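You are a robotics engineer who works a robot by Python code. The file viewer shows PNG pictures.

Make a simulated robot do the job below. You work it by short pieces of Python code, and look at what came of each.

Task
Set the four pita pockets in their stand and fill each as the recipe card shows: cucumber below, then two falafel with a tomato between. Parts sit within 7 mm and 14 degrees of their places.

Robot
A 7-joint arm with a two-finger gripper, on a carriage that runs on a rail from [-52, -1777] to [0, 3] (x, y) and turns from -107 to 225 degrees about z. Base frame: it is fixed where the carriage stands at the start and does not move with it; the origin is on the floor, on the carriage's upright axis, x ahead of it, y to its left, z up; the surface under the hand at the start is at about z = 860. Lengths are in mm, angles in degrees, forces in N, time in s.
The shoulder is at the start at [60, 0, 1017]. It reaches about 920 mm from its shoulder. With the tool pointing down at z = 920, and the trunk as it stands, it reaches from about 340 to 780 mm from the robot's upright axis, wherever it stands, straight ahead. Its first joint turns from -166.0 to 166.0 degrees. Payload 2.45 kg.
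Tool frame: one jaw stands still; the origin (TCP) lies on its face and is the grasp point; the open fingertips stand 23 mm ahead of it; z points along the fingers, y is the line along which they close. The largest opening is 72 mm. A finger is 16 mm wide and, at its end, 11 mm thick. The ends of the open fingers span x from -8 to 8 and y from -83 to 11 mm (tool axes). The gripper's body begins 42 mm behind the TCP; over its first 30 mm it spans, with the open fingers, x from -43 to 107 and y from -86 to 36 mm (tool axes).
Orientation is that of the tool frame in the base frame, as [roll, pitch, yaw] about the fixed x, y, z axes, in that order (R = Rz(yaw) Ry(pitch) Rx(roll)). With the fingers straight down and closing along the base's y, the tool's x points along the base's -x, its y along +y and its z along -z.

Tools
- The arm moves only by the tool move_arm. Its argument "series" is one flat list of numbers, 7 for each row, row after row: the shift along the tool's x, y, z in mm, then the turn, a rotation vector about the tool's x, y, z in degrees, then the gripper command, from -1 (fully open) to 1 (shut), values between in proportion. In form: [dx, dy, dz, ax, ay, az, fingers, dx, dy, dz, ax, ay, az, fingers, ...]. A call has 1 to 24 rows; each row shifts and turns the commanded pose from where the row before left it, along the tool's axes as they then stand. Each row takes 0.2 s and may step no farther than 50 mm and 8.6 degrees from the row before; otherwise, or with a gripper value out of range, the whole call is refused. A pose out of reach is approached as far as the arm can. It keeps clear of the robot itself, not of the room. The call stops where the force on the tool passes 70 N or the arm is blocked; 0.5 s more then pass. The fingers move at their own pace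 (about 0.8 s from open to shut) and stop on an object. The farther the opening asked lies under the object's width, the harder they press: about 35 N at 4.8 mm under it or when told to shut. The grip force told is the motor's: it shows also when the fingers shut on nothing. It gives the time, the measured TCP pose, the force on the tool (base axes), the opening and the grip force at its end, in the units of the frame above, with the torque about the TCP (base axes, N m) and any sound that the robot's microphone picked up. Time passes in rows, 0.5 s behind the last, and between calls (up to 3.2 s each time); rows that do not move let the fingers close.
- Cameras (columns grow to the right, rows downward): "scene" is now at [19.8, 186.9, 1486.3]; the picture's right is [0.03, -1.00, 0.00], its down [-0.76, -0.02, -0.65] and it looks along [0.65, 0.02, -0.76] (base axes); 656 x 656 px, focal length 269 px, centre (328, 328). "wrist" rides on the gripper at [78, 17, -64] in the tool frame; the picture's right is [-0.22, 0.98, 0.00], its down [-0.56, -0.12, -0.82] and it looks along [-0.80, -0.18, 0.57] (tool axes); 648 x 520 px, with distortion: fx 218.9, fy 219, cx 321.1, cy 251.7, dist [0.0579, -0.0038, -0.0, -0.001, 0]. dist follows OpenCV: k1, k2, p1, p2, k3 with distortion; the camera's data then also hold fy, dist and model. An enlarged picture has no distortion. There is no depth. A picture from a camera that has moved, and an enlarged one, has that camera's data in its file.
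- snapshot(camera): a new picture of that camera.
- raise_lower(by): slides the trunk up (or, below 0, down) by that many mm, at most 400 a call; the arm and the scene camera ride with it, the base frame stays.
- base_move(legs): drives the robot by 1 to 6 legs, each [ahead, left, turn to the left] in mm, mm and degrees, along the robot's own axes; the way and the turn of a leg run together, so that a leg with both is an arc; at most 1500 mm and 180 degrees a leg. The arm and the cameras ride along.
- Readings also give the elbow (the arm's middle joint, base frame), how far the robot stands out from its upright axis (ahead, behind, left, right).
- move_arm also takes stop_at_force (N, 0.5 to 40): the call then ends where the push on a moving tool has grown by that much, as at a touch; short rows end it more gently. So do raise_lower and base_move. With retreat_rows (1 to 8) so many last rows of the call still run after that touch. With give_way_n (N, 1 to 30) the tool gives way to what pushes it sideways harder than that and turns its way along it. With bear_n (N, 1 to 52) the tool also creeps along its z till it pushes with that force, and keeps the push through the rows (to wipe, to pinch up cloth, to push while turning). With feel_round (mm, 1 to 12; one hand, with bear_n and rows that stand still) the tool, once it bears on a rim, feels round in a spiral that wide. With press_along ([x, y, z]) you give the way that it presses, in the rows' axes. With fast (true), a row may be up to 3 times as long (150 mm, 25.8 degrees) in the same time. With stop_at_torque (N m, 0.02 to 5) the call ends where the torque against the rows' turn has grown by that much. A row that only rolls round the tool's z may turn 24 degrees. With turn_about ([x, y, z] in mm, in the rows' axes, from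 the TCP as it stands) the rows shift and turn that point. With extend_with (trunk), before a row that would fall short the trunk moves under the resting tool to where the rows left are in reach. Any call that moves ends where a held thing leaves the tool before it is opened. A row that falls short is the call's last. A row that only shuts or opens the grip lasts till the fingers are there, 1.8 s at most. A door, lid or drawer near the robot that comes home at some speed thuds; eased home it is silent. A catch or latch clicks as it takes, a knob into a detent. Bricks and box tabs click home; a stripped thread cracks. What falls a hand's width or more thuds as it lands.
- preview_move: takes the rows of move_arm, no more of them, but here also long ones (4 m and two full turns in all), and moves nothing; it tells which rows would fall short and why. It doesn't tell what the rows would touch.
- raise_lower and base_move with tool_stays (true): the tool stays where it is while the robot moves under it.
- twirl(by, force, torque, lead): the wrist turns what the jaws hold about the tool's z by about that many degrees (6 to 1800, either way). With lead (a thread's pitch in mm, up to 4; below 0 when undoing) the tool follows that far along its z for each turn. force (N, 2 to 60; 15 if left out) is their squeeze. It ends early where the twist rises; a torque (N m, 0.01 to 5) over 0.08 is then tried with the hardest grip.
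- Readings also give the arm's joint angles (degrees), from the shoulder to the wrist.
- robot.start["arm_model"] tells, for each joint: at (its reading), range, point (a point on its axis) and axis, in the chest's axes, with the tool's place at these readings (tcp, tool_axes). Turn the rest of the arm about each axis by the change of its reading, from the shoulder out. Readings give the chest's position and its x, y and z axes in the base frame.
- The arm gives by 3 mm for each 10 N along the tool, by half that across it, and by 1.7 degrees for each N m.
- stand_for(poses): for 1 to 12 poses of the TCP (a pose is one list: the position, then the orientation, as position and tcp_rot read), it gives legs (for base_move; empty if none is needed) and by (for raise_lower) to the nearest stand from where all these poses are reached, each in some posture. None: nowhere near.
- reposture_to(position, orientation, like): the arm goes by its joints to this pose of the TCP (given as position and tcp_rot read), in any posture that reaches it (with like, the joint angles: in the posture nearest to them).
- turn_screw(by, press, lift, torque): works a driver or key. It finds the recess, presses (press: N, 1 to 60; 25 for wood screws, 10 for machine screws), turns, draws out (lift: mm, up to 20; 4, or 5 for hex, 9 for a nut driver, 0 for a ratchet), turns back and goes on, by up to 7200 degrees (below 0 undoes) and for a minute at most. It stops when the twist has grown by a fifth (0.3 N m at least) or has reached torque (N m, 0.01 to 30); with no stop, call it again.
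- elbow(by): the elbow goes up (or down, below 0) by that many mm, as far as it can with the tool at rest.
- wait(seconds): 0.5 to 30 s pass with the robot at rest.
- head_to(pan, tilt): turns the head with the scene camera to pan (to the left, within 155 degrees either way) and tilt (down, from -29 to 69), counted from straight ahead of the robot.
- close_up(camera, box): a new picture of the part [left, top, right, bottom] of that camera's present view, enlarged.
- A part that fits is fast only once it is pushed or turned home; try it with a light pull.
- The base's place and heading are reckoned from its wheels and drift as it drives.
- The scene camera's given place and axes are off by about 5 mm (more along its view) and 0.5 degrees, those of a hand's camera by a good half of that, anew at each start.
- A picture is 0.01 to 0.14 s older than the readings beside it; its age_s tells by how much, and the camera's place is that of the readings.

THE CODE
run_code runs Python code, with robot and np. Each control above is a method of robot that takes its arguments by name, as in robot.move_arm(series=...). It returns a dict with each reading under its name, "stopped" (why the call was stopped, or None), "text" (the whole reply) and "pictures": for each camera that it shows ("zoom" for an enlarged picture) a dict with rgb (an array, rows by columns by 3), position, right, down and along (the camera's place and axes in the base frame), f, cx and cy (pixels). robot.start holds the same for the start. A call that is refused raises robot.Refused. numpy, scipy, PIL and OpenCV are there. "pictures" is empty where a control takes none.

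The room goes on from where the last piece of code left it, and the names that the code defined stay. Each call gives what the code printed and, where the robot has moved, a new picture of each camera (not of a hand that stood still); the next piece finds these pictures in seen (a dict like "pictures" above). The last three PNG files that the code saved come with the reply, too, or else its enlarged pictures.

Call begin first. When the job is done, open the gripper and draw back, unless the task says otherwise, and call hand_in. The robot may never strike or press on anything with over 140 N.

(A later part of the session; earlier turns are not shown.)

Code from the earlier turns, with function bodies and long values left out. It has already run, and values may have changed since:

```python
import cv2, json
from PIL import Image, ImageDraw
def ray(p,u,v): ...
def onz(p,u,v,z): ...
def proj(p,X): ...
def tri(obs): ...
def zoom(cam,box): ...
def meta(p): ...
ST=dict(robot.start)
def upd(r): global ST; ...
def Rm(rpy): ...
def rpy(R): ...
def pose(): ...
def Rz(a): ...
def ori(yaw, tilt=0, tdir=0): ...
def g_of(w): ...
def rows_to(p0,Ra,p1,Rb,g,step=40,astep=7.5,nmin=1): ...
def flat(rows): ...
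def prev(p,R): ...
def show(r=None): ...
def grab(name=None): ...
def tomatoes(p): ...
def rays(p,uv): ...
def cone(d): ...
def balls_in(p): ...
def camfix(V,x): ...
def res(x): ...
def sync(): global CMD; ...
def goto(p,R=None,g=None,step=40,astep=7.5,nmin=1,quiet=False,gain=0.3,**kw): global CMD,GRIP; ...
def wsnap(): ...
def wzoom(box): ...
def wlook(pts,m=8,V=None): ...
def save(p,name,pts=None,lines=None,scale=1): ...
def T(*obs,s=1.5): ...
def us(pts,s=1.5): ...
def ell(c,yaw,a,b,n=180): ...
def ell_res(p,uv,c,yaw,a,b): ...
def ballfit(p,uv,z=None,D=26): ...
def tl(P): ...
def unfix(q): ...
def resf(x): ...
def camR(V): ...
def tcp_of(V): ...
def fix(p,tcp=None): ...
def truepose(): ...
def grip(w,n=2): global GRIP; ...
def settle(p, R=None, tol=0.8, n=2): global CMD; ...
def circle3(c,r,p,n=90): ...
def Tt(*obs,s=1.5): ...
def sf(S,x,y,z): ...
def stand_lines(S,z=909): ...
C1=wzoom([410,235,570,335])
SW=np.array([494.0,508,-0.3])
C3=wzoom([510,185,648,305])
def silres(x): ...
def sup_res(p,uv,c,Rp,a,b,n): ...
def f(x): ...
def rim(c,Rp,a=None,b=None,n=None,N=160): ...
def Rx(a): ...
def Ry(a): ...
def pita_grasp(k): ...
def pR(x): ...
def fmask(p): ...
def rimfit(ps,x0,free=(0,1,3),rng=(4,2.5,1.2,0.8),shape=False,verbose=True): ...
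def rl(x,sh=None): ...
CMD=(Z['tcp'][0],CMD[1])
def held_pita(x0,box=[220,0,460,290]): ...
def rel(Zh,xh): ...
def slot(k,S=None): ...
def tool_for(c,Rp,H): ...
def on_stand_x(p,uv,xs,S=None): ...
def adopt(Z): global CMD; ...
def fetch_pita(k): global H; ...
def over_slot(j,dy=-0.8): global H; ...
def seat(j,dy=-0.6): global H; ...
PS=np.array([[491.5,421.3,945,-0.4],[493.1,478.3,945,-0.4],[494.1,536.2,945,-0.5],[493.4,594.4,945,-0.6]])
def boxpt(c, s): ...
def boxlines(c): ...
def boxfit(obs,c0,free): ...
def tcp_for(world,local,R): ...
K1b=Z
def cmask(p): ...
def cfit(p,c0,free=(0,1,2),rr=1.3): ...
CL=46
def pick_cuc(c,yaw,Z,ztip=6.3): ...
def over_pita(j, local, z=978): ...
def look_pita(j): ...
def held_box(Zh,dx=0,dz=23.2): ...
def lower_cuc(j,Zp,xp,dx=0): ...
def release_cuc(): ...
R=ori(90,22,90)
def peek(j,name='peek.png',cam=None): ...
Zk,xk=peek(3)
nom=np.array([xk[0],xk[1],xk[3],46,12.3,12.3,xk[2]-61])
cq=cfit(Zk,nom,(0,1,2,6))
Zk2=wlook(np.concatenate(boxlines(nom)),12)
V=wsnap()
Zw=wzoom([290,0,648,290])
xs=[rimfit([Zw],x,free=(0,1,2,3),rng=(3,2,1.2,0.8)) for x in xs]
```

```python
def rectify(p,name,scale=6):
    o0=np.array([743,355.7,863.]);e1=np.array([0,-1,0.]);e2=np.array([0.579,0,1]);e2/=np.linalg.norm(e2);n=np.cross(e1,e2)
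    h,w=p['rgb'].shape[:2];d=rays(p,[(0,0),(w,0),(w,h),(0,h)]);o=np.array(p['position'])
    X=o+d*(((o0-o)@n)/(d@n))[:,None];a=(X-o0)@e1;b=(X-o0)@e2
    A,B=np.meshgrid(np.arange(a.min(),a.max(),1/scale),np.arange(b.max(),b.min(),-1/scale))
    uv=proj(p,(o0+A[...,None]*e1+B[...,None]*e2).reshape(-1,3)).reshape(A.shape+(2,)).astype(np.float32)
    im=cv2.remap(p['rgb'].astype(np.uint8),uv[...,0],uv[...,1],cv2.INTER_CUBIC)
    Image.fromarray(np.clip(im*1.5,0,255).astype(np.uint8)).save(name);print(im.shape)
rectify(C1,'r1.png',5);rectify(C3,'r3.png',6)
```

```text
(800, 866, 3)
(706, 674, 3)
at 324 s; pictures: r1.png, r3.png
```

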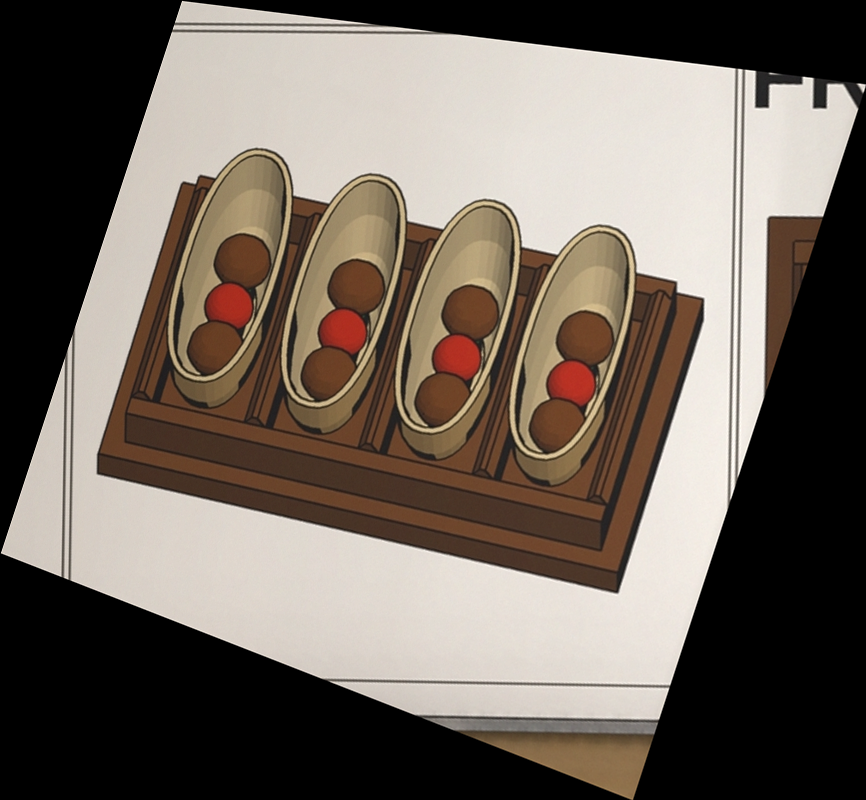

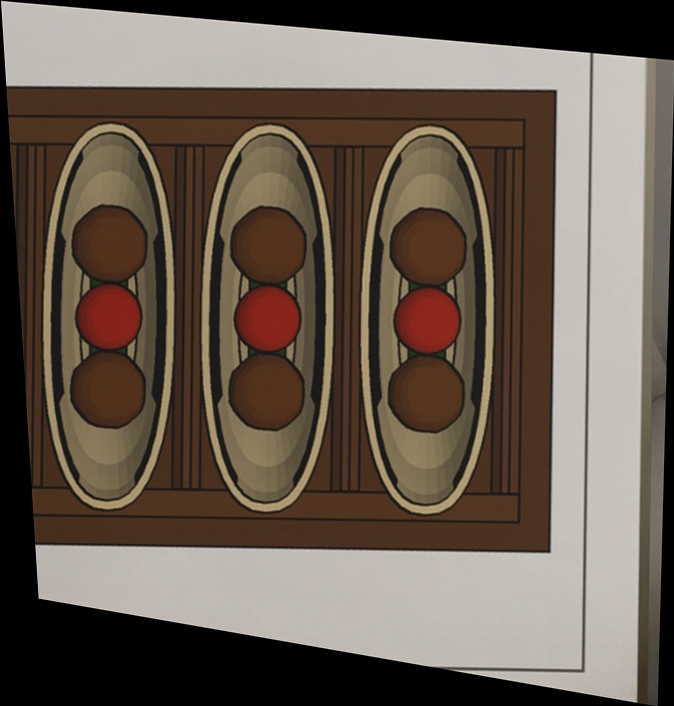

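```python
PS[3]=[497.2,596.2,945,-0.8]
def cguess(p,uvs,s):
    P=[onz(p,*us(uv,s),876) for uv in uvs]; c=(P[0]+P[1])/2; d=P[1]-P[0]
    return np.array([c[0],c[1],np.degrees(np.arctan2(d[1],d[0])),46,12.3,12.3,863.7])
c1=cfit(K1b,cguess(K1b,[(372,500),(310,183)],1.2)); 
goto([500,520,1030],ori(120,10,30),gain=0.15,quiet=True,g=g_of(54))
yaw=90+c1[2]
t=tcp_for([c1[0],c1[1],915],[0,-25,23],ori(yaw))
goto([600,350,1010],ori(yaw),gain=0.15,quiet=True)
goto(t,ori(yaw),step=25,gain=0.15)
Z=wlook(np.concatenate(boxlines(c1)),12); c1=cfit(Z,c1); save(Z,'z.png',lines=boxlines(c1),scale=1.2)
```

```text
cuc [690.4  329.55  -9.76  46.    12.3   12.3  863.7 ] res px 2.1
at [667.3 334.2 938. ] err [1.54 0.42 0.  ] aerr [-0.12 -0.08 -0.04] F [0.3, -0.6, 0.5] w 54.2 gf 0.0 stop None J [  3  63  12  54 -33  76 -69]
cuc [687.41 328.48 -10.43  46.    12.3   12.3  863.7 ] res px 12.8
at 329 s; pictures: scene, wrist, z.png
```

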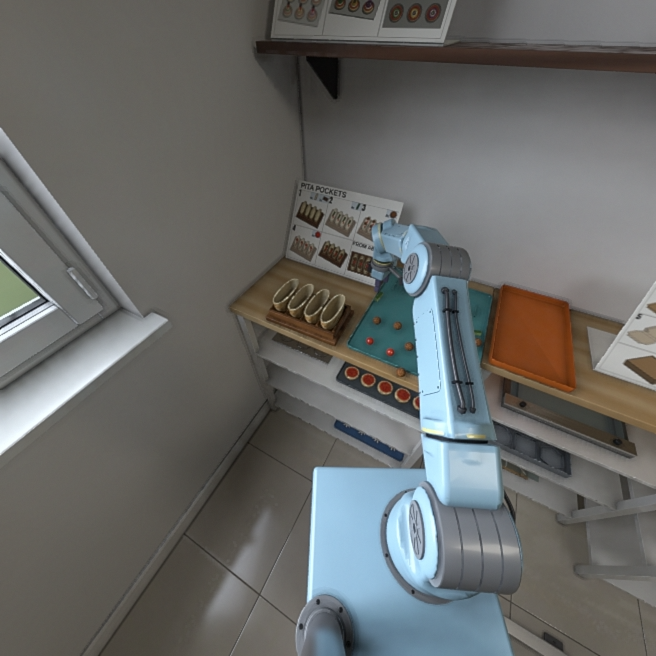

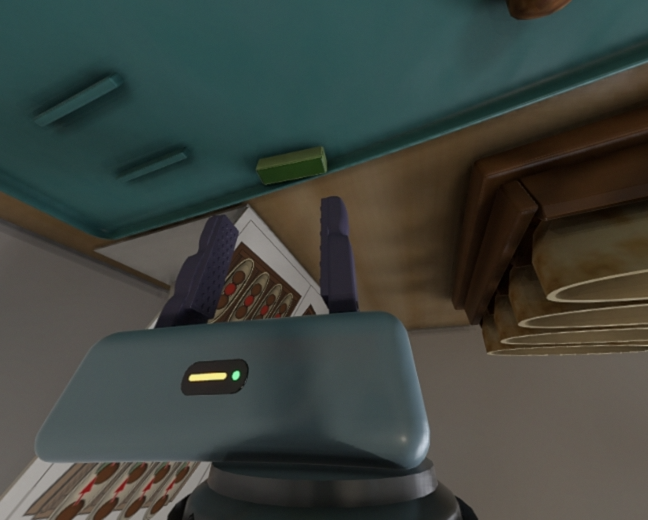

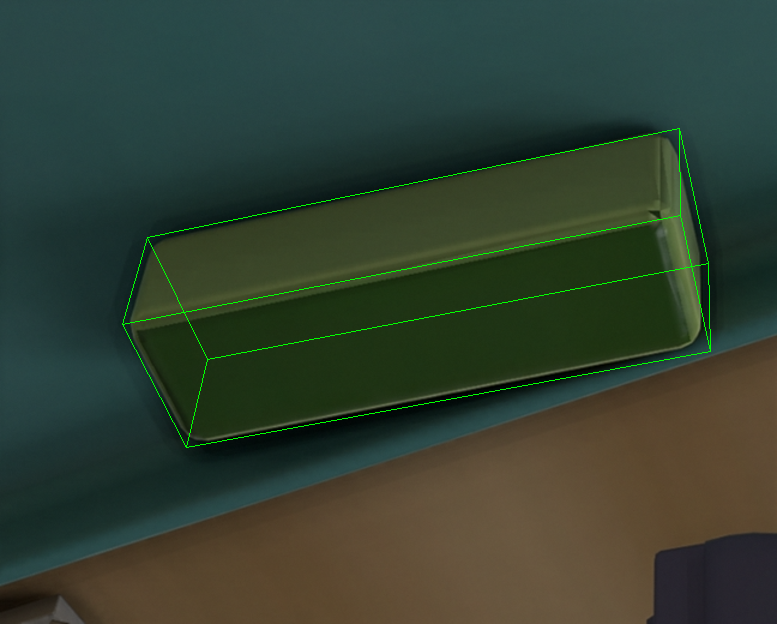

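```python
print([onz(Z,*us(uv,1.2),874) for uv in [(777,337),(0,585)]],[onz(Z,*us(uv,1.2),872) for uv in [(777,305),(0,545)]])
def pick_cuc(c,yaw,Z,ztip=7.7,dx=0):
    adopt(Z); R=ori(yaw)
    tg=tcp_for([c[0],c[1],c[6]+ztip],[dx,-(CL/2+1.8),23],R)
    goto(tg+[0,0,16],R,g=g_of(54),step=12,gain=0,stop_at_force=4)
    r=goto(tg,R,step=3,gain=0,stop_at_force=2.5); assert not r['stopped']
    grip(48); r=grip(43); assert r['width']>44
    goto(tg+[0,0,30],R,step=10,gain=0.1)
    return wzoom([225,170,345,260])
c1[:3]=[687.6,328.3,-10.2]
Zh=pick_cuc(c1,90+c1[2],Z,dx=-3.5)
save(Zh,'h.png',lines=boxlines(held_box(Zh,-3.5,24.5)),scale=1.2)
```

```text
[array([660.79, 340.83, 874.  ]), array([738.02, 338.23, 874.  ])] [array([660.18, 339.32, 872.  ]), array([736.33, 335.52, 872.  ])]
at [661.7 329.4 910.2] err [-0.87  0.15 -0.2 ] aerr [0.21 0.06 0.  ] F [-0.3, 0.0, -0.3] w 54.2 gf 0.0 stop None J [  4  64  12  57 -32  71 -66]
at [660.8 329.5 894.7] err [-1.77  0.25  0.3 ] aerr [0.12 0.08 0.  ] F [0.7, -0.3, -0.9] w 54.2 gf 0.1 stop None J [  4  65  12  58 -32  69 -65]
grip ask 48 -> 47.9 gf 0.0 F [0.3, -0.1, 0.1] None
grip ask 43 -> 45.2 gf 15.9 F [1.5, 0.3, 0.5] None
at [660.9 328.7 925.2] err [-1.67 -0.55  0.8 ] aerr [0.12 0.08 0.  ] F [-0.5, 0.0, 0.4] w 45.2 gf 16.0 stop None J [  4  63  12  57 -32  72 -67]
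at 335 s; pictures: scene, wrist, h.png
```

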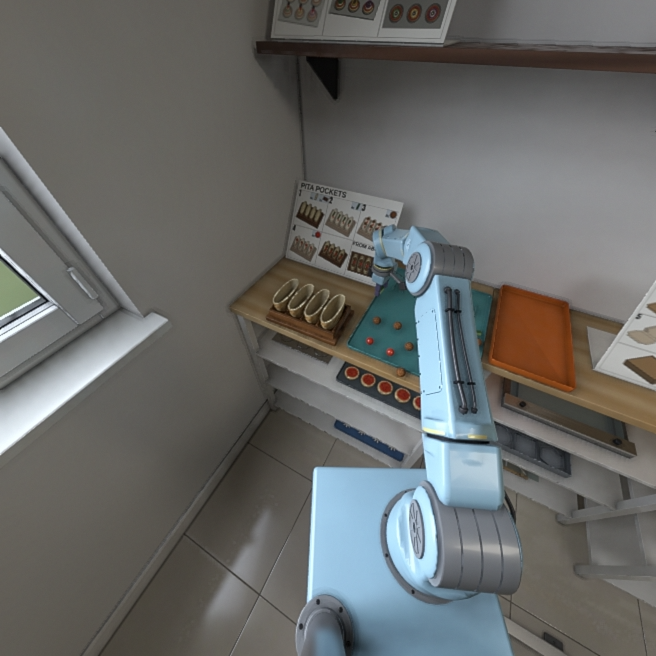

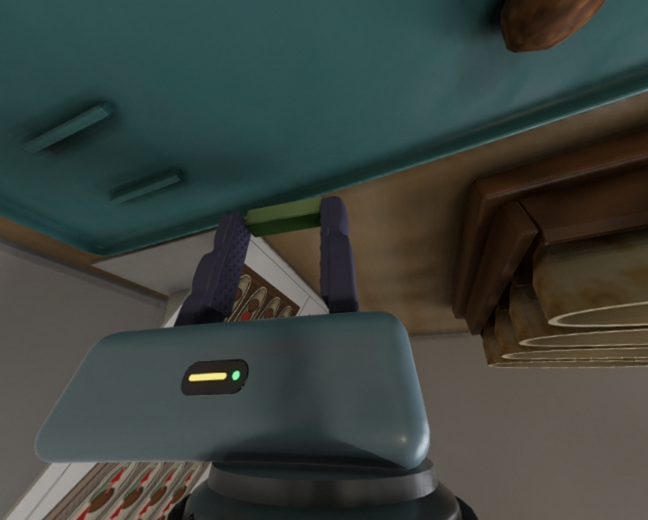

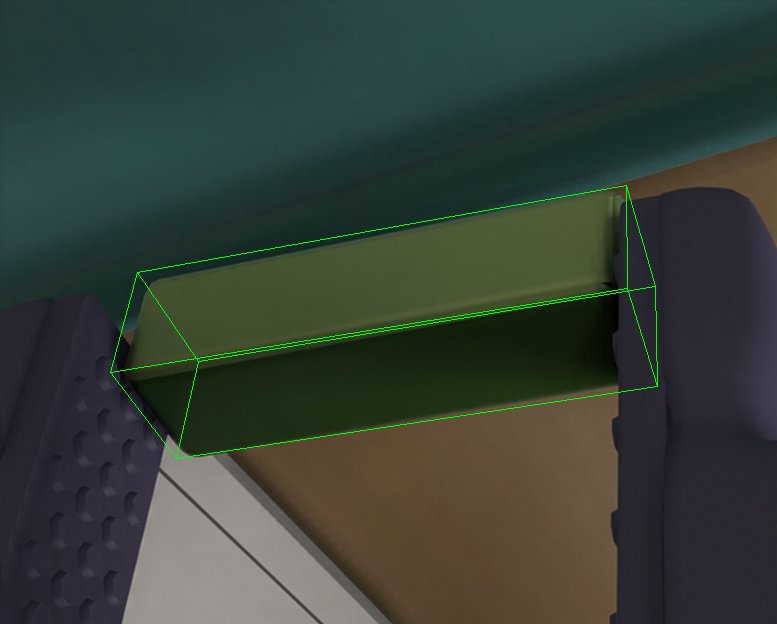

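```python
R=ori(90); t=np.array([650,260,894.5])
goto(t+[0,0,35],R,step=20,gain=0.15)
goto(t+[0,0,6],R,step=10,gain=0.15,stop_at_force=3,quiet=True)
goto(t+[0,0,-4],R,step=1.2,gain=0,stop_at_force=2.2)
grip(54); p,_=CMD
goto(p+[-2,0,0],R,gain=0,quiet=True); goto(p+[-2,3,38],R,step=12,gain=0.15)
c1=np.array([672.7,263.5,0,46,12.3,12.3,863.7])
Z=wlook(np.concatenate(boxlines(c1)),14); c1=cfit(Z,c1); cfit(Z,c1,(0,1,2,6)); save(Z,'z.png',lines=boxlines(c1),scale=1.2)
Zh=pick_cuc(c1,90+c1[2],Z)
save(Zh,'h.png',lines=boxlines(held_box(Zh,0,24.5)),scale=1.2)
Zp,xp=over_pita(2,[0,-22.7,23])
```

```text
at [649.9 258.9 930.4] err [-0.1 -1.1  0.9] aerr [0.1 0.  0.1] F [-0.1, -0.3, 0.6] w 45.2 gf 15.6 stop None J [ 12  56  17  71 -34  64 -75]
at [647.9 261.2 894.7] err [-2.1  1.2  4.2] aerr [0.1 0.1 0. ] F [0.2, -0.2, 0.2] w 45.2 gf 16.3 stop stopped in row 8: the force on the tool changed by as much as was asked; the commanded pose now lies on the row's line, as far along as the tool got J [ 12  59  16  72 -34  60 -73]
grip ask 54 -> 54.2 gf 0.1 F [0.0, -0.4, 0.1] None
at [646.7 262.9 930.9] err [ 0.8 -1.3 -1.8] aerr [0.1 0.1 0. ] F [0.7, 0.6, -0.5] w 54.2 gf 0.0 stop None J [ 12  56  16  72 -34  64 -75]
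cuc [673.37 263.56   0.91  46.    12.3   12.3  863.7 ] res px 1.0
cuc [673.25 263.33   0.98  46.    12.3   12.3  864.09] res px 1.1
at [647.5 264.2 909.8] err [-1.08  1.03 -0.6 ] aerr [ 0.1   0.   -0.01] F [0.5, -0.6, -0.6] w 54.2 gf 0.0 stop None J [ 12  58  16  71 -34  62 -75]
at [648.3 264.1 894.9] err [-0.28  0.93  0.5 ] aerr [ 0.1   0.   -0.01] F [0.5, -1.1, 0.3] w 54.2 gf 0.1 stop None J [ 11  60  16  71 -34  60 -74]
grip ask 48 -> 48.0 gf 0.1 F [-0.3, 0.1, -0.2] None
grip ask 43 -> 45.4 gf 16.3 F [-0.5, -0.2, 0.3] None
at [650.  264.8 923. ] err [ 1.42  1.63 -1.4 ] aerr [ 0.1   0.   -0.01] F [0.2, 0.9, -0.1] w 45.4 gf 16.6 stop None J [ 12  57  16  71 -34  64 -76]
at [469.6 536.8 975.8] err [-1.8  0.4 -2.2] aerr [-0.  -0.1  0.1] F [0.3, 1.0, 0.2] w 45.4 gf 16.3 stop None J [-19  56  15  63 -35  74 -51]
rim [493.91 537.68 943.33  -0.53   0.     0.  ] n 263 mad 0.12
at 353 s; pictures: scene, wrist, z.png, h.png, pita.png
```

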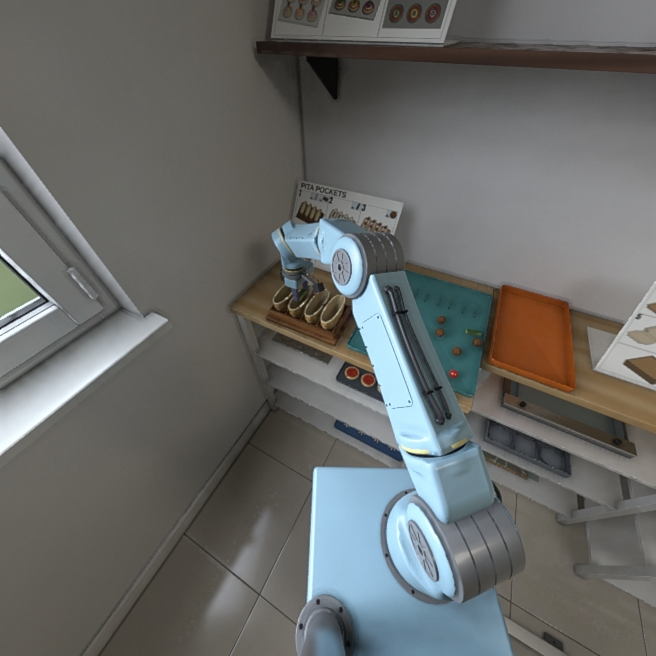

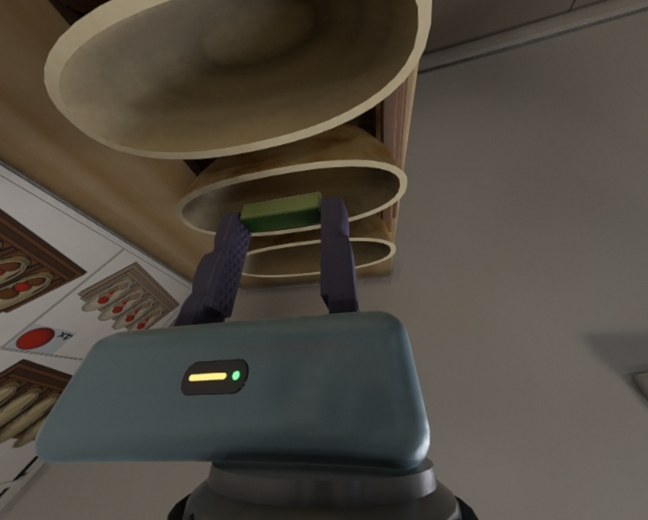

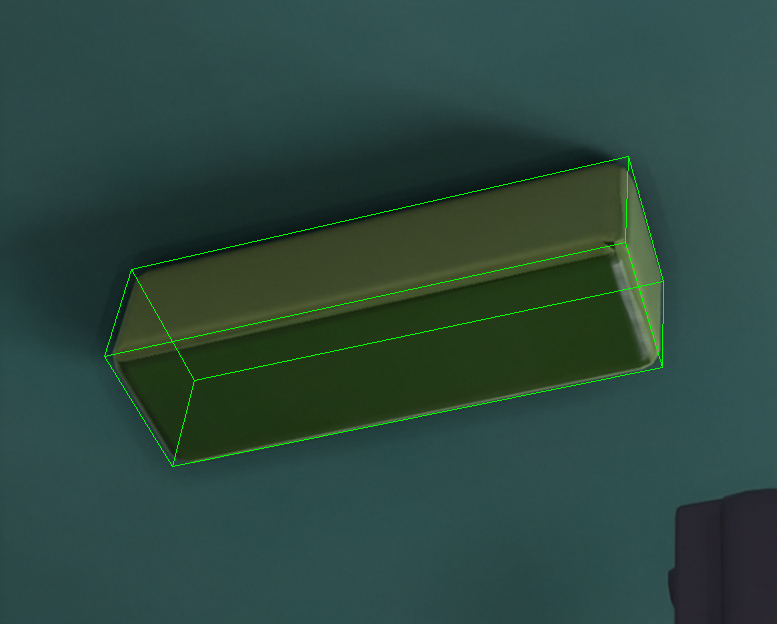

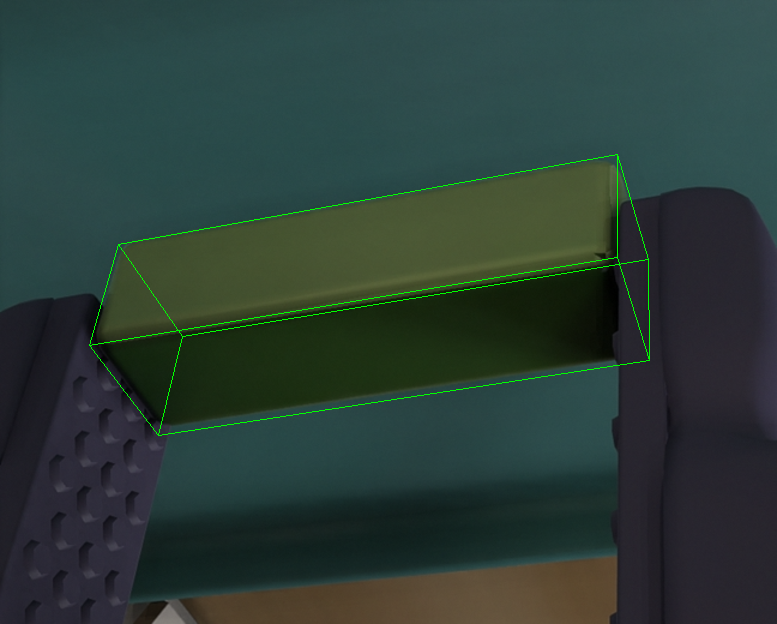

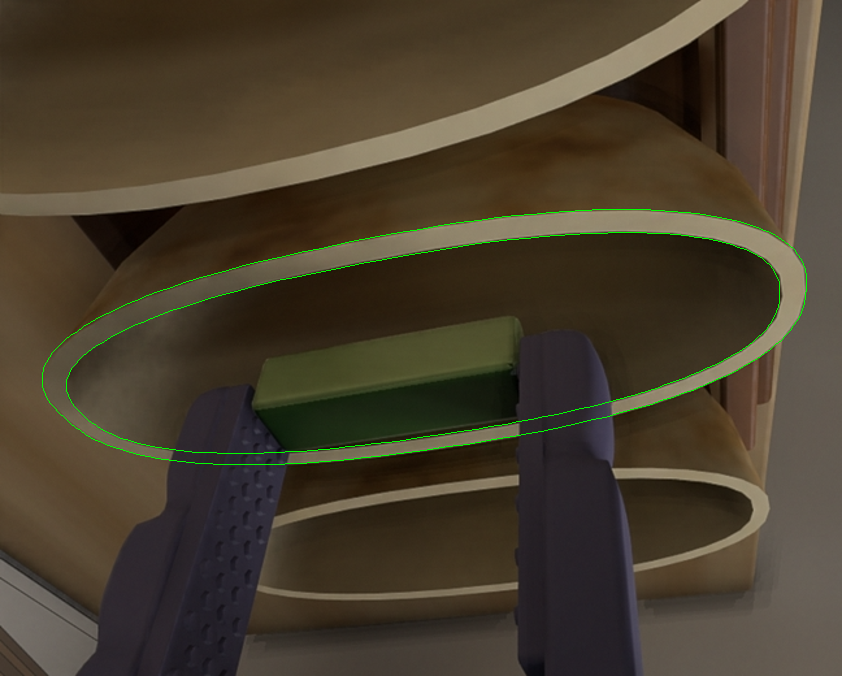

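```python
def go_rel(j,Z,x,relp,step=6,F=2.5,R=None):
    # move the TCP to rim centre + relp (pita axes), using the rim as fitted in picture Z
    adopt(Z); R=ori(90+x[3]) if R is None else R
    return goto(x[:3]+Rz(x[3])@np.array(relp,float),R,step=step,gain=0,stop_at_force=F,quiet=True)
def relnow(j):
    Z,x=look_pita(j); q=Rz(x[3]).T@(Z['tcp'][0]-x[:3]); print('   tcp rel',q); return Z,x,q
def put_cuc(j,Z,x):
    want=np.array([-23.3,0,-26.0])
    r=go_rel(j,Z,x,want+[0,0,9],step=8,F=3); assert not r['stopped']
    Z,x,q=relnow(j)
    r=go_rel(j,Z,x,want,step=2,F=2)
    Z,x,q=relnow(j)
    if np.linalg.norm(q-want)>1.1 and not r['stopped']:
        r=go_rel(j,Z,x,want,step=1,F=2); Z,x,q=relnow(j)
    grip(48.7)
    p,R=CMD
    goto(p+[0,0,2]+R@np.array([0,1.0,0]),R,quiet=True,gain=0)
    goto(p+[0,0,14]+R@np.array([0,1.3,0]),R,step=4,quiet=True,gain=0)
    goto([p[0]-1.3,p[1],1000],R,step=15,gain=0.15,quiet=True)
def check_cuc(j):
    p,_=CMD
    goto([p[0],p[1]-15,1015],ori(100,8,30),gain=0.15,quiet=True)
    Zk,xk=peek(j)
    nom=np.array([xk[0],xk[1],xk[3],46,12.3,12.3,xk[2]-61])
    Z2=wlook(np.concatenate(boxlines(nom)),14)
    cq=cfit(Z2,nom,(0,1,2)); print('cucumber rel. pita',cq[:2]-xk[:2],'pita',xk[:2],'was',PS[j,:2])
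    save(Z2,'peek%d.png'%j,lines=boxlines(nom),scale=1.0)
    return xk
put_cuc(2,Zp,xp); check_cuc(2)
```

```text
rim [494.28 537.   945.45  -0.7    0.     0.  ] n 235 mad 0.11 
   tcp rel [-21.61   0.23 -16.59]
rim [493.53 537.07 944.7   -0.73   0.     0.  ] n 212 mad 0.12 
   tcp rel [-22.84  -0.39 -26.04]
grip ask 48.7 -> 48.9 gf 0.1 F [0.0, -0.9, 0.0] None
rim [498.56 537.2  944.18  -0.36   0.     0.  ] n 251 mad 0.07 
cuc [494.46 537.01   0.08  46.    12.3   12.3  883.18] res px 1.8
cucumber rel. pita [-4.1  -0.19] pita [498.56 537.2 ] was [494.1 536.2]
at 364 s; pictures: scene, wrist, pita.png, peek2.png
```

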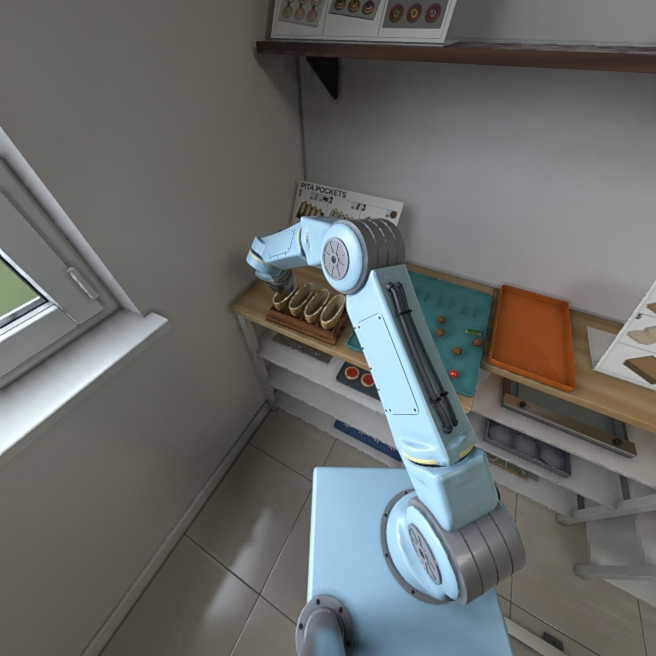

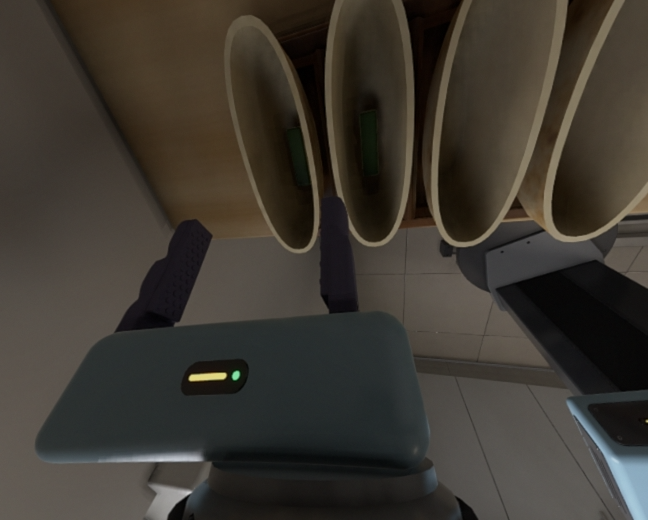

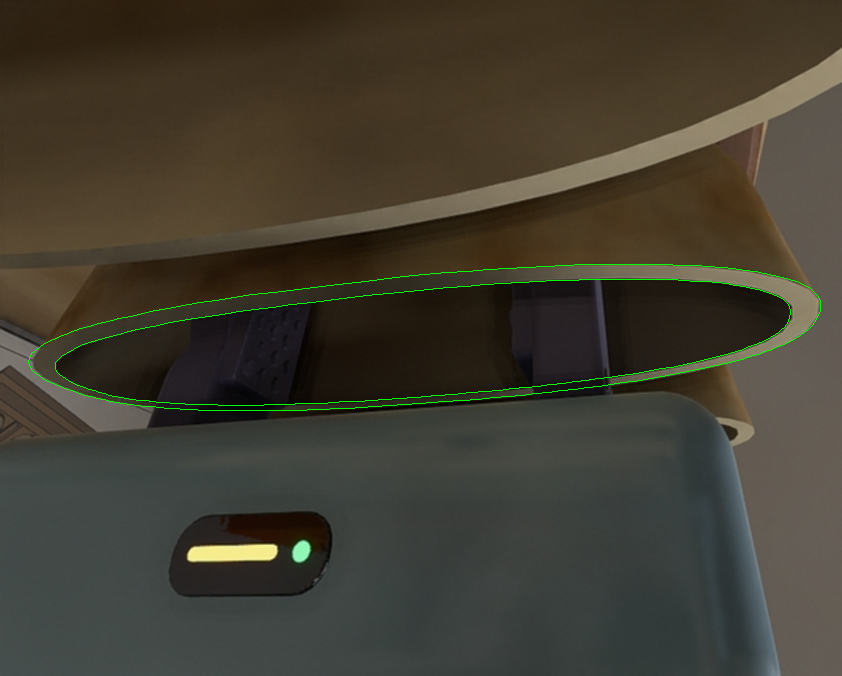

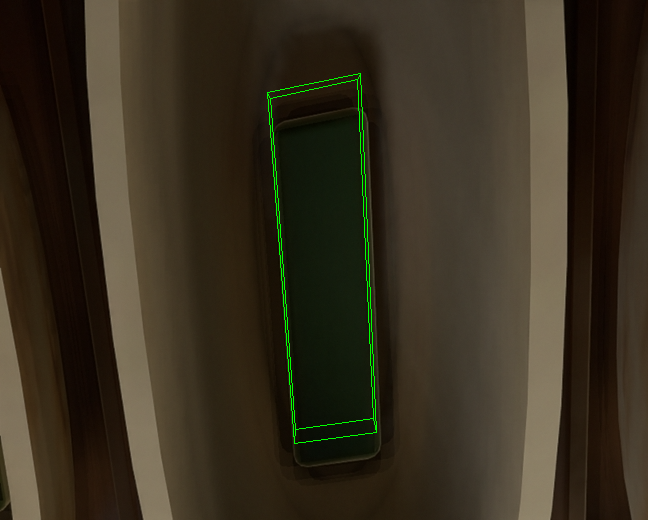

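```python
PS[2]=[498.2,536.7,945,-0.4]
goto([500,480,1030],ori(120,10,30),gain=0.15,quiet=True,g=g_of(54))
goto([580,250,1010],ori(60),gain=0.15,quiet=True)
c3=np.array([657,8,100,46,12.3,12.3,863.7])
goto([650,30,945],ori(10),gain=0.15)
Z=wlook(np.concatenate(boxlines(c3)),25); c3=cfit(Z,c3); cfit(Z,c3,(0,1,2,6)); save(Z,'z.png',lines=boxlines(c3),scale=1.2)
```

```text
at [648.5  29.8 944.9] err [-1.5 -0.2 -0.1] aerr [-0.33  0.15 -0.1 ] F [-0.6, 0.6, -0.2] w 54.0 gf 0.0 stop None J [ 23  48  -3  84 -12  56 -26]
cuc [659.06  -0.36 105.87  46.    12.3   12.3  863.7 ] res px 0.8
cuc [659.6   -0.54 105.75  46.    12.3   12.3  862.83] res px 0.7
at 370 s; pictures: scene, wrist, z.png
```

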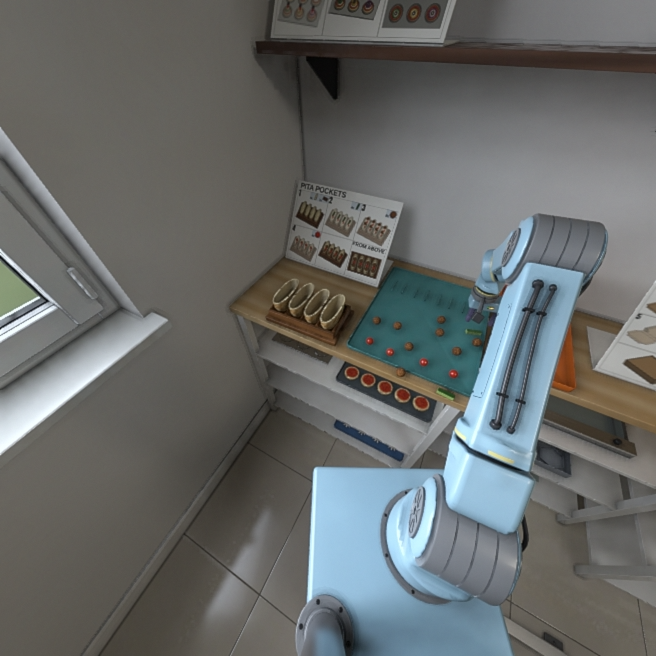

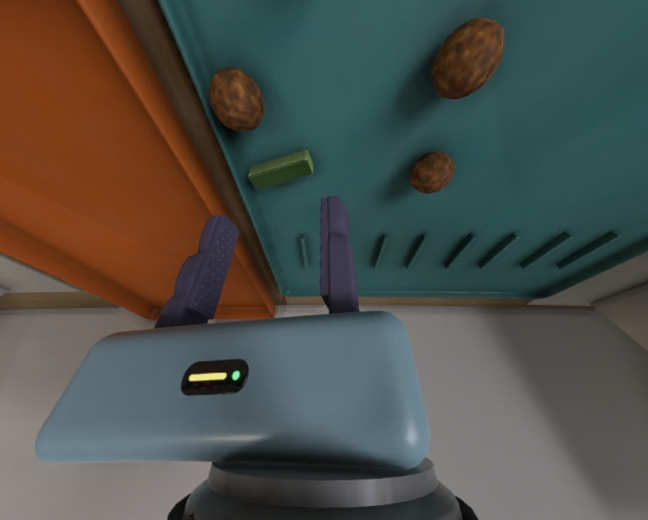

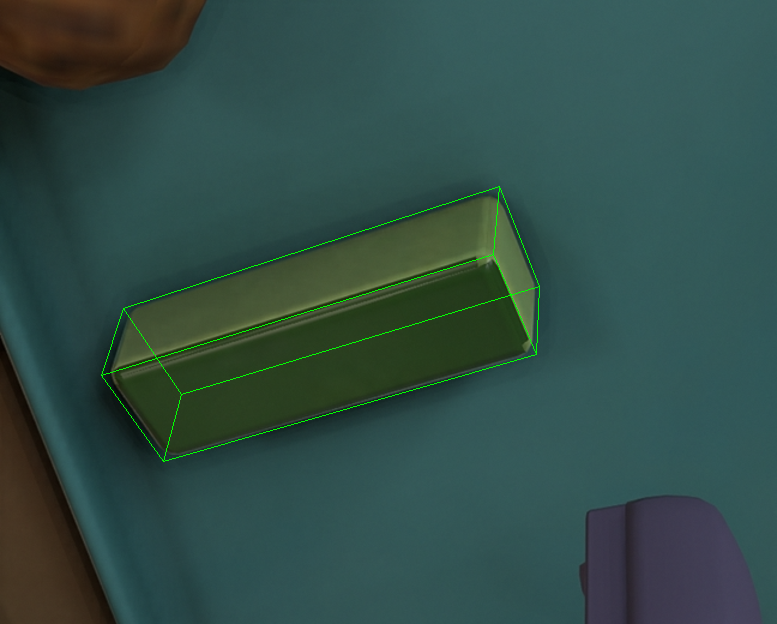

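```python
adopt(Z)
R=ori(c3[2]); ax=Rz(c3[2])[:,0]
tg=tcp_for(np.array([c3[0],c3[1],863.2+4])+3*ax,[0,-(6.15+2),23],R)
goto([650,10,960],ori(55),gain=0.1,quiet=True,g=g_of(24))
goto(tg+[0,0,30],R,step=20,gain=0.1)
Z=wlook(np.concatenate(boxlines(c3)),20); save(Z,'z.png',lines=boxlines(c3),scale=1.0)
c3b=cfit(Z,c3)
```

```text
at [651.5  -0.3 922.8] err [ 1.1  -0.59  2.6 ] aerr [-0.26 -0.18  0.33] F [0.2, -0.1, 0.0] w 24.2 gf 0.2 stop None J [  39   52   19   83  -36   56 -108]
cuc [659.82  -2.37 105.63  46.    12.3   12.3  863.7 ] res px 4.6
at 374 s; pictures: scene, wrist, z.png
```

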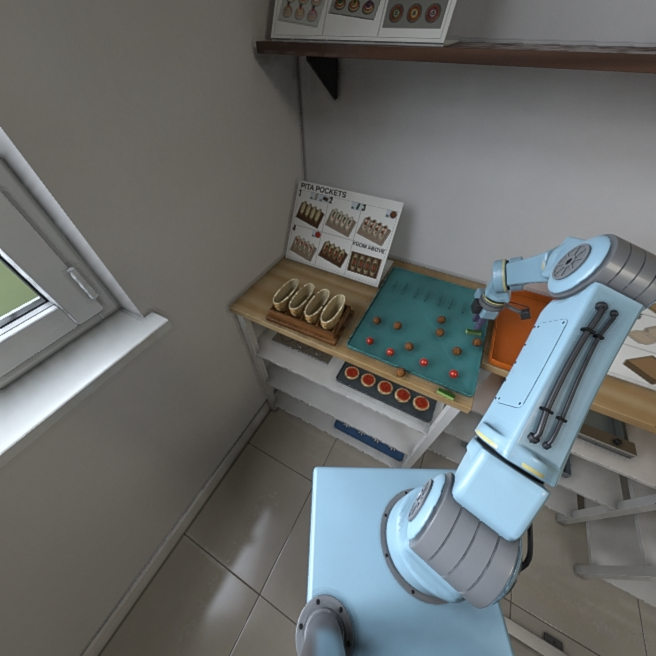

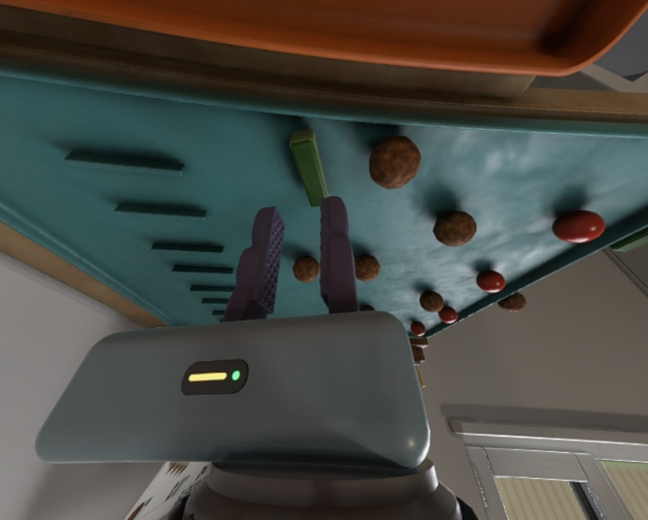

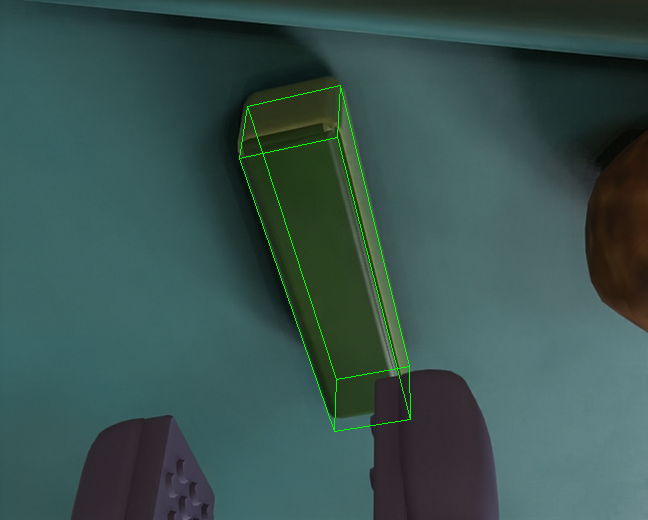

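```python
adopt(Z)
tg=tcp_for(np.array([c3b[0],c3b[1],863.2+4.5])+3*ax,[0,-(6.15+2),23],R)
r=goto(tg,R,step=5,gain=0,stop_at_force=3); assert not r['stopped']
grip(15); r=grip(9.5); assert r['width']>10.5
goto(tg+[0,0,45],R,step=15,gain=0.1,quiet=True)
R2=ori(100); t=np.array([660,195,tg[2]])
goto(t+[0,0,45],R2,gain=0.15,quiet=True)
goto(t+[0,0,6],R2,step=10,gain=0.15,stop_at_force=3,quiet=True)
goto(t+[0,0,-4],R2,step=1.2,gain=0,stop_at_force=2.2)
grip(24); p,_=CMD
goto(p+[-2,0,0],R2,gain=0,quiet=True); goto(p+[-2,0,45],R2,step=15,gain=0.15,quiet=True)
c3=np.array([666.5,193,100,46,12.3,12.3,863.7])
goto(tcp_for([c3[0],c3[1],912],[0,-25,23],ori(10)),ori(10),g=g_of(54),gain=0.15)
Z=wlook(np.concatenate(boxlines(c3)),16); c3=cfit(Z,c3); cfit(Z,c3,(0,1,2,6)); save(Z,'z.png',lines=boxlines(c3),scale=1.0)
Zh=pick_cuc(c3,c3[2]-90,Z)
save(Zh,'h.png',lines=boxlines(held_box(Zh,0,24.5)),scale=1.0)
Zp,xp=over_pita(1,[0,-22.7,23])
```

```text
at [649.9  -1.8 889.9] err [-1.26 -0.08 -0.8 ] aerr [-0.26 -0.18 -0.07] F [0.0, -0.7, -0.2] w 24.2 gf 0.0 stop None J [  38   55   18   84  -36   52 -106]
grip ask 15 -> 14.9 gf 0.1 F [1.5, -0.3, 0.7] None
grip ask 9.5 -> 12.0 gf 17.3 F [-0.8, 0.5, -0.5] None
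at [661.  194.3 890.6] err [ 1.  -0.7  3.9] aerr [0.08 0.12 0.1 ] F [-0.6, -0.4, -0.2] w 12.0 gf 17.6 stop stopped in row 7: the force on the tool changed by as much as was asked; the commanded pose now lies on the row's line, as far along as the tool got J [ 19  59  18  75 -36  58 -87]
grip ask 24 -> 24.3 gf 0.1 F [-0.5, 0.3, -0.2] None
at [655.5 195.6 934.9] err [-3.5  1.3 -0.7] aerr [-0.08 -0.12  0.  ] F [-0.4, -0.7, -0.1] w 24.3 gf 0.2 stop None J [ 19  54  19  75 -36  62 -88]
at [661.2 219.  936.9] err [-0.96  1.38  1.9 ] aerr [-0.05 -0.31 -0.  ] F [-0.5, 0.1, 0.1] w 54.1 gf 0.0 stop None J [  6  54  -2  72 -15  63 -11]
cuc [665.84 190.42  99.95  46.    12.3   12.3  863.7 ] res px 0.8
cuc [666.02 190.36  99.91  46.    12.3   12.3  863.42] res px 0.7
at [663.9 215.3 909.8] err [ 2.35  0.45 -0.6 ] aerr [-0.06 -0.21  0.25] F [0.3, -0.4, -0.2] w 54.1 gf 0.0 stop None J [  7  57  -2  72 -14  60 -10]
at [661.7 214.2 894.8] err [ 0.15 -0.65  0.4 ] aerr [-0.08 -0.12  0.25] F [0.0, 0.0, -0.5] w 54.1 gf 0.0 stop None J [  7  58  -2  72 -14  58 -10]
grip ask 48 -> 48.3 gf 0.0 F [0.1, 0.0, -0.1] None
grip ask 43 -> 45.3 gf 15.8 F [0.4, 0.1, -0.3] None
at [661.9 215.5 922.8] err [ 0.35  0.65 -1.6 ] aerr [-0.18 -0.13  0.25] F [0.3, -0.5, -0.6] w 45.3 gf 15.5 stop None J [  6  56  -2  72 -14  61 -10]
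at [470.4 479.7 977.5] err [-0.    1.24 -0.5 ] aerr [ 0.2  0.1 -0.1] F [-0.4, 0.1, 0.1] w 45.3 gf 16.9 stop None J [-14  49  15  77 -32  65 -50]
rim [493.6  478.69 944.41  -0.42   0.     0.  ] n 245 mad 0.12
at 402 s; pictures: scene, wrist, z.png, h.png, pita.png
```

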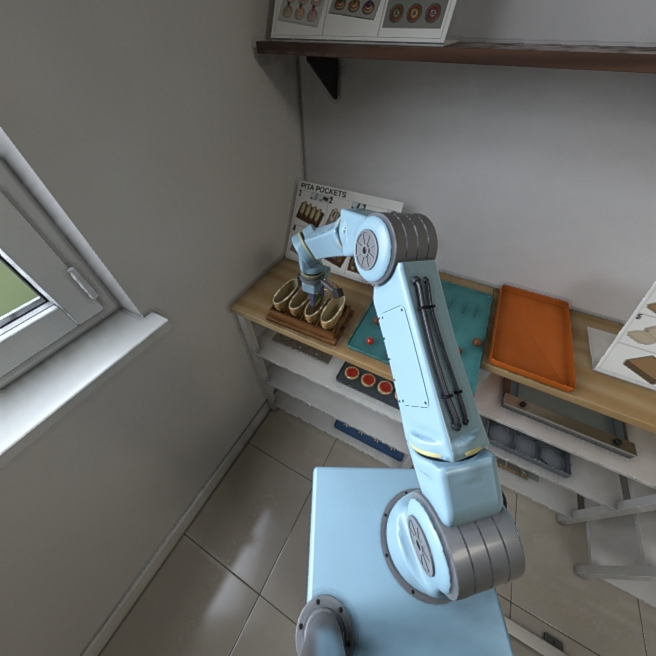

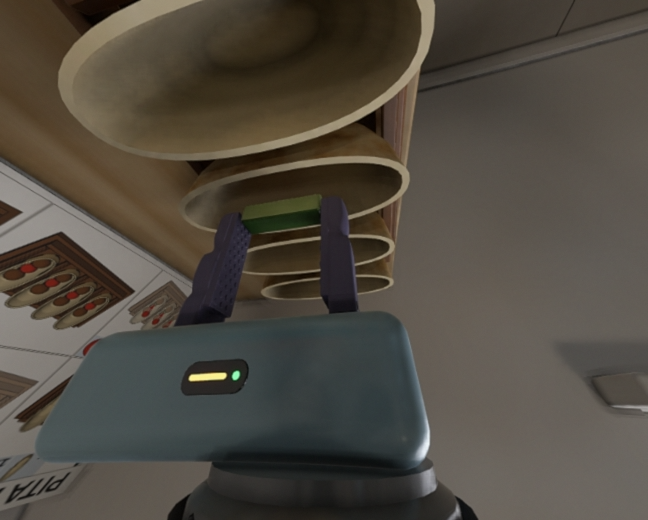

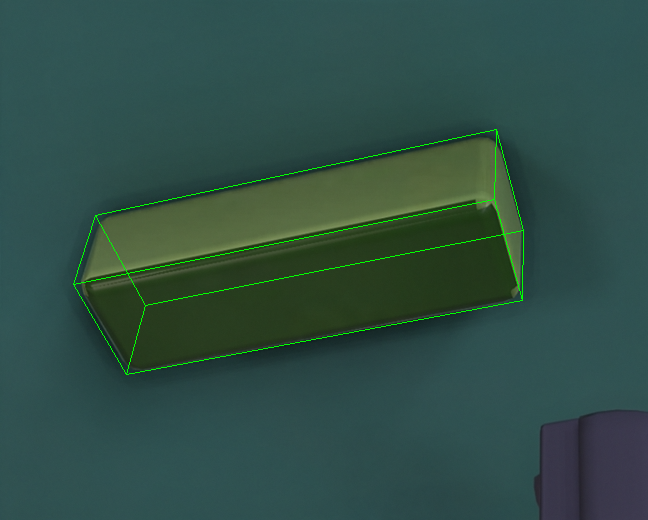

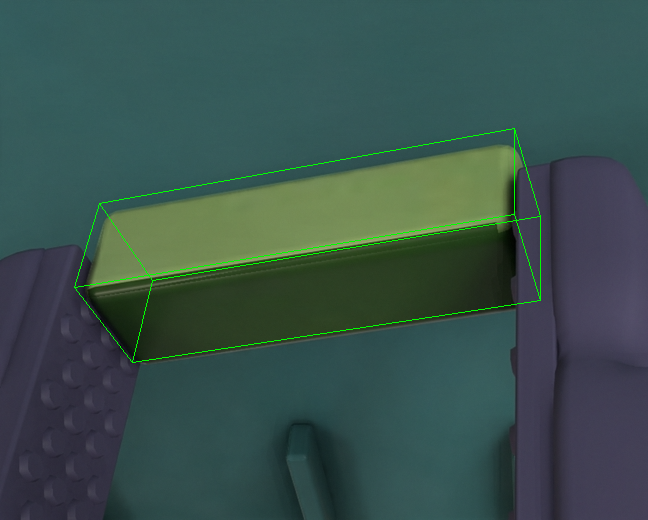

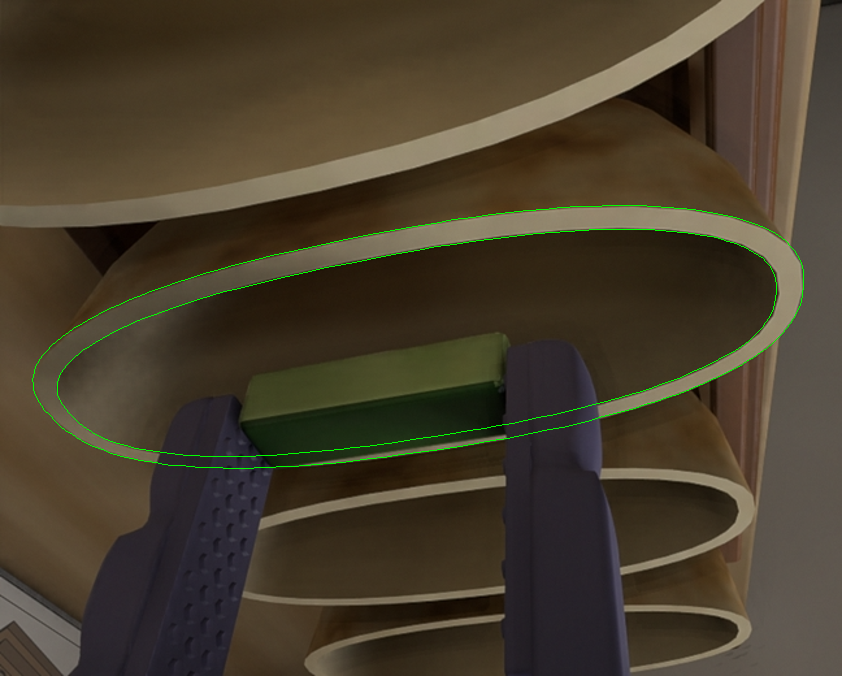

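```python
j=1; want=np.array([-23.3,0,-23.0])
r=go_rel(j,Zp,xp,want+[0,0,8],step=8,F=3); assert not r['stopped']
Z,x,q=relnow(j)
r=go_rel(j,Z,x,want,step=2,F=2)
Z,x,q=relnow(j)
if np.linalg.norm(q-want)>1.1 and not r['stopped']:
    r=go_rel(j,Z,x,want,step=1,F=2); Z,x,q=relnow(j)
t0=ST['time']; r=grip(49.8,n=1); print(r['time']-t0)
Z,x,q=relnow(j)
print(rimfit([Z],x,free=range(6)))
```

```text
rim [493.88 478.86 944.63  -0.73   0.     0.  ] n 235 mad 0.1 
   tcp rel [-23.43  -0.92 -15.89]
rim [492.84 478.94 945.98  -0.44   0.     0.  ] n 225 mad 0.12 
   tcp rel [-22.83   0.57 -24.19]
rim [494.37 478.96 945.52  -0.74   0.     0.  ] n 223 mad 0.12 
   tcp rel [-22.94  -0.15 -22.51]
grip ask 49.8 -> 49.9 gf 0.1 F [0.6, 0.3, -0.2] None
0.8000000000000114
rim [497.52 479.48 945.26  -1.11   0.     0.  ] n 215 mad 0.12 
   tcp rel [-26.19  -0.8  -22.38]
rim [497.06 480.35 944.8   -2.34  -0.54   0.63] n 213 mad 0.09 
[497.06 480.35 944.8   -2.34  -0.54   0.63]
at 407 s; pictures: scene, wrist, pita.png
```

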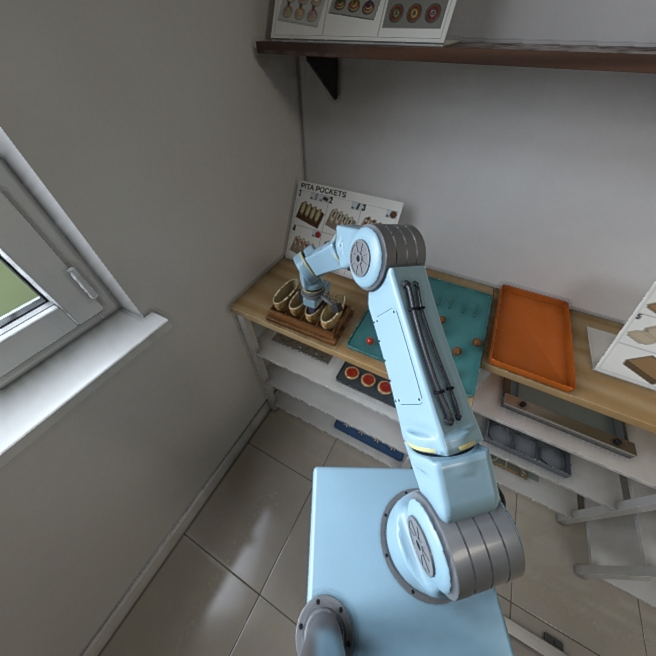

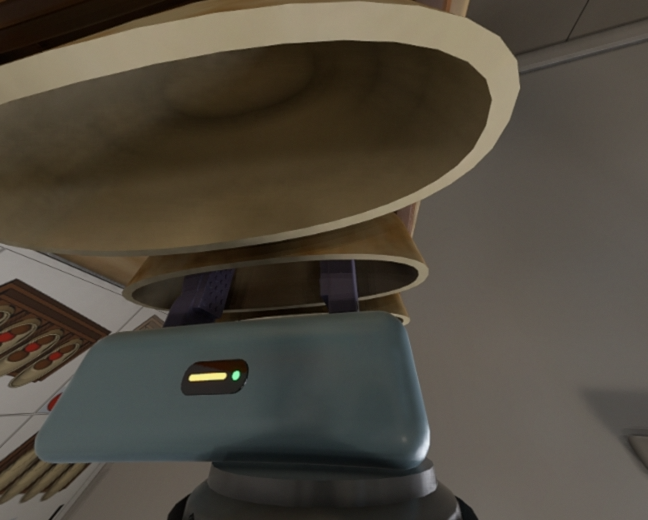

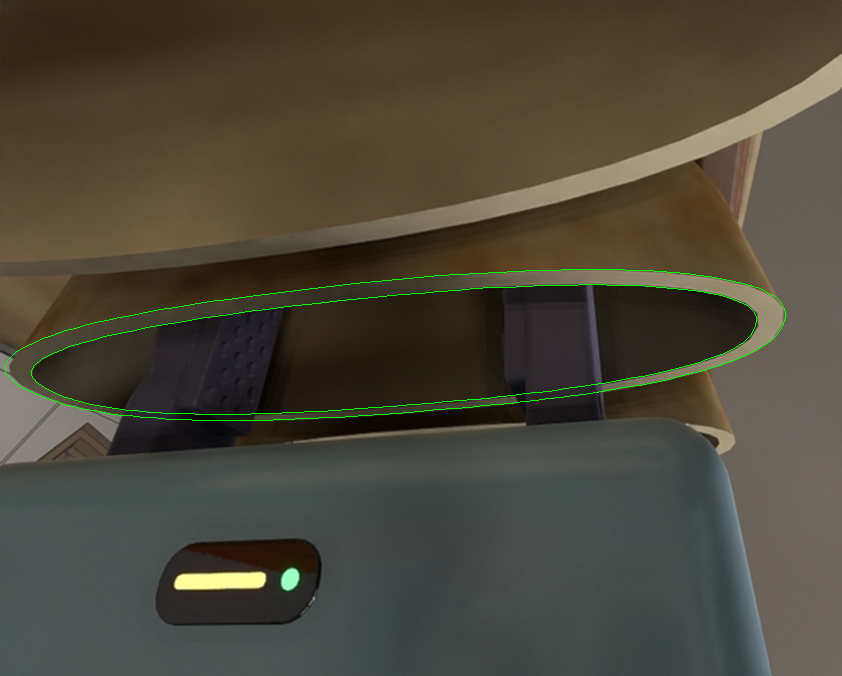

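```python
PS[1]=x[:4]; PS[1,2]=945
def relnow2(j,k):
    V=wsnap(); Z=wlook(np.r_[rim(PS[j,:3],Rz(PS[j,3])),rim(PS[k,:3],Rz(PS[k,3]))],8,V)
    x=rimfit([Z],PS[j],free=(0,1,2,3),rng=(4,3,2,1.2,0.8),verbose=False); y=rimfit([Z],PS[k],free=(0,1),rng=(4,3,2,1.2,0.8),verbose=False)
    q=Rz(x[3]).T@(Z['tcp'][0]-x[:3]); print('tcp rel',q,'pita',x[:4],'minus neighbour',x[:2]-y[:2]); return Z,x,q
Z,x,q=relnow2(1,0)
p,R=CMD
goto(p+[2,0,0],R,step=1,gain=0,stop_at_force=2,quiet=True)
Z,x,q=relnow2(1,0)
```

```text
tcp rel [-26.28  -0.92 -22.25] pita [497.62 479.58 945.14  -1.12] minus neighbour [ 4.65 57.03]
tcp rel [-25.6   -0.51 -22.3 ] pita [496.81 479.81 943.38  -1.11] minus neighbour [ 3.26 58.17]
at 407 s; pictures: scene, wrist, 527_zoom.png, 530_zoom.png
```

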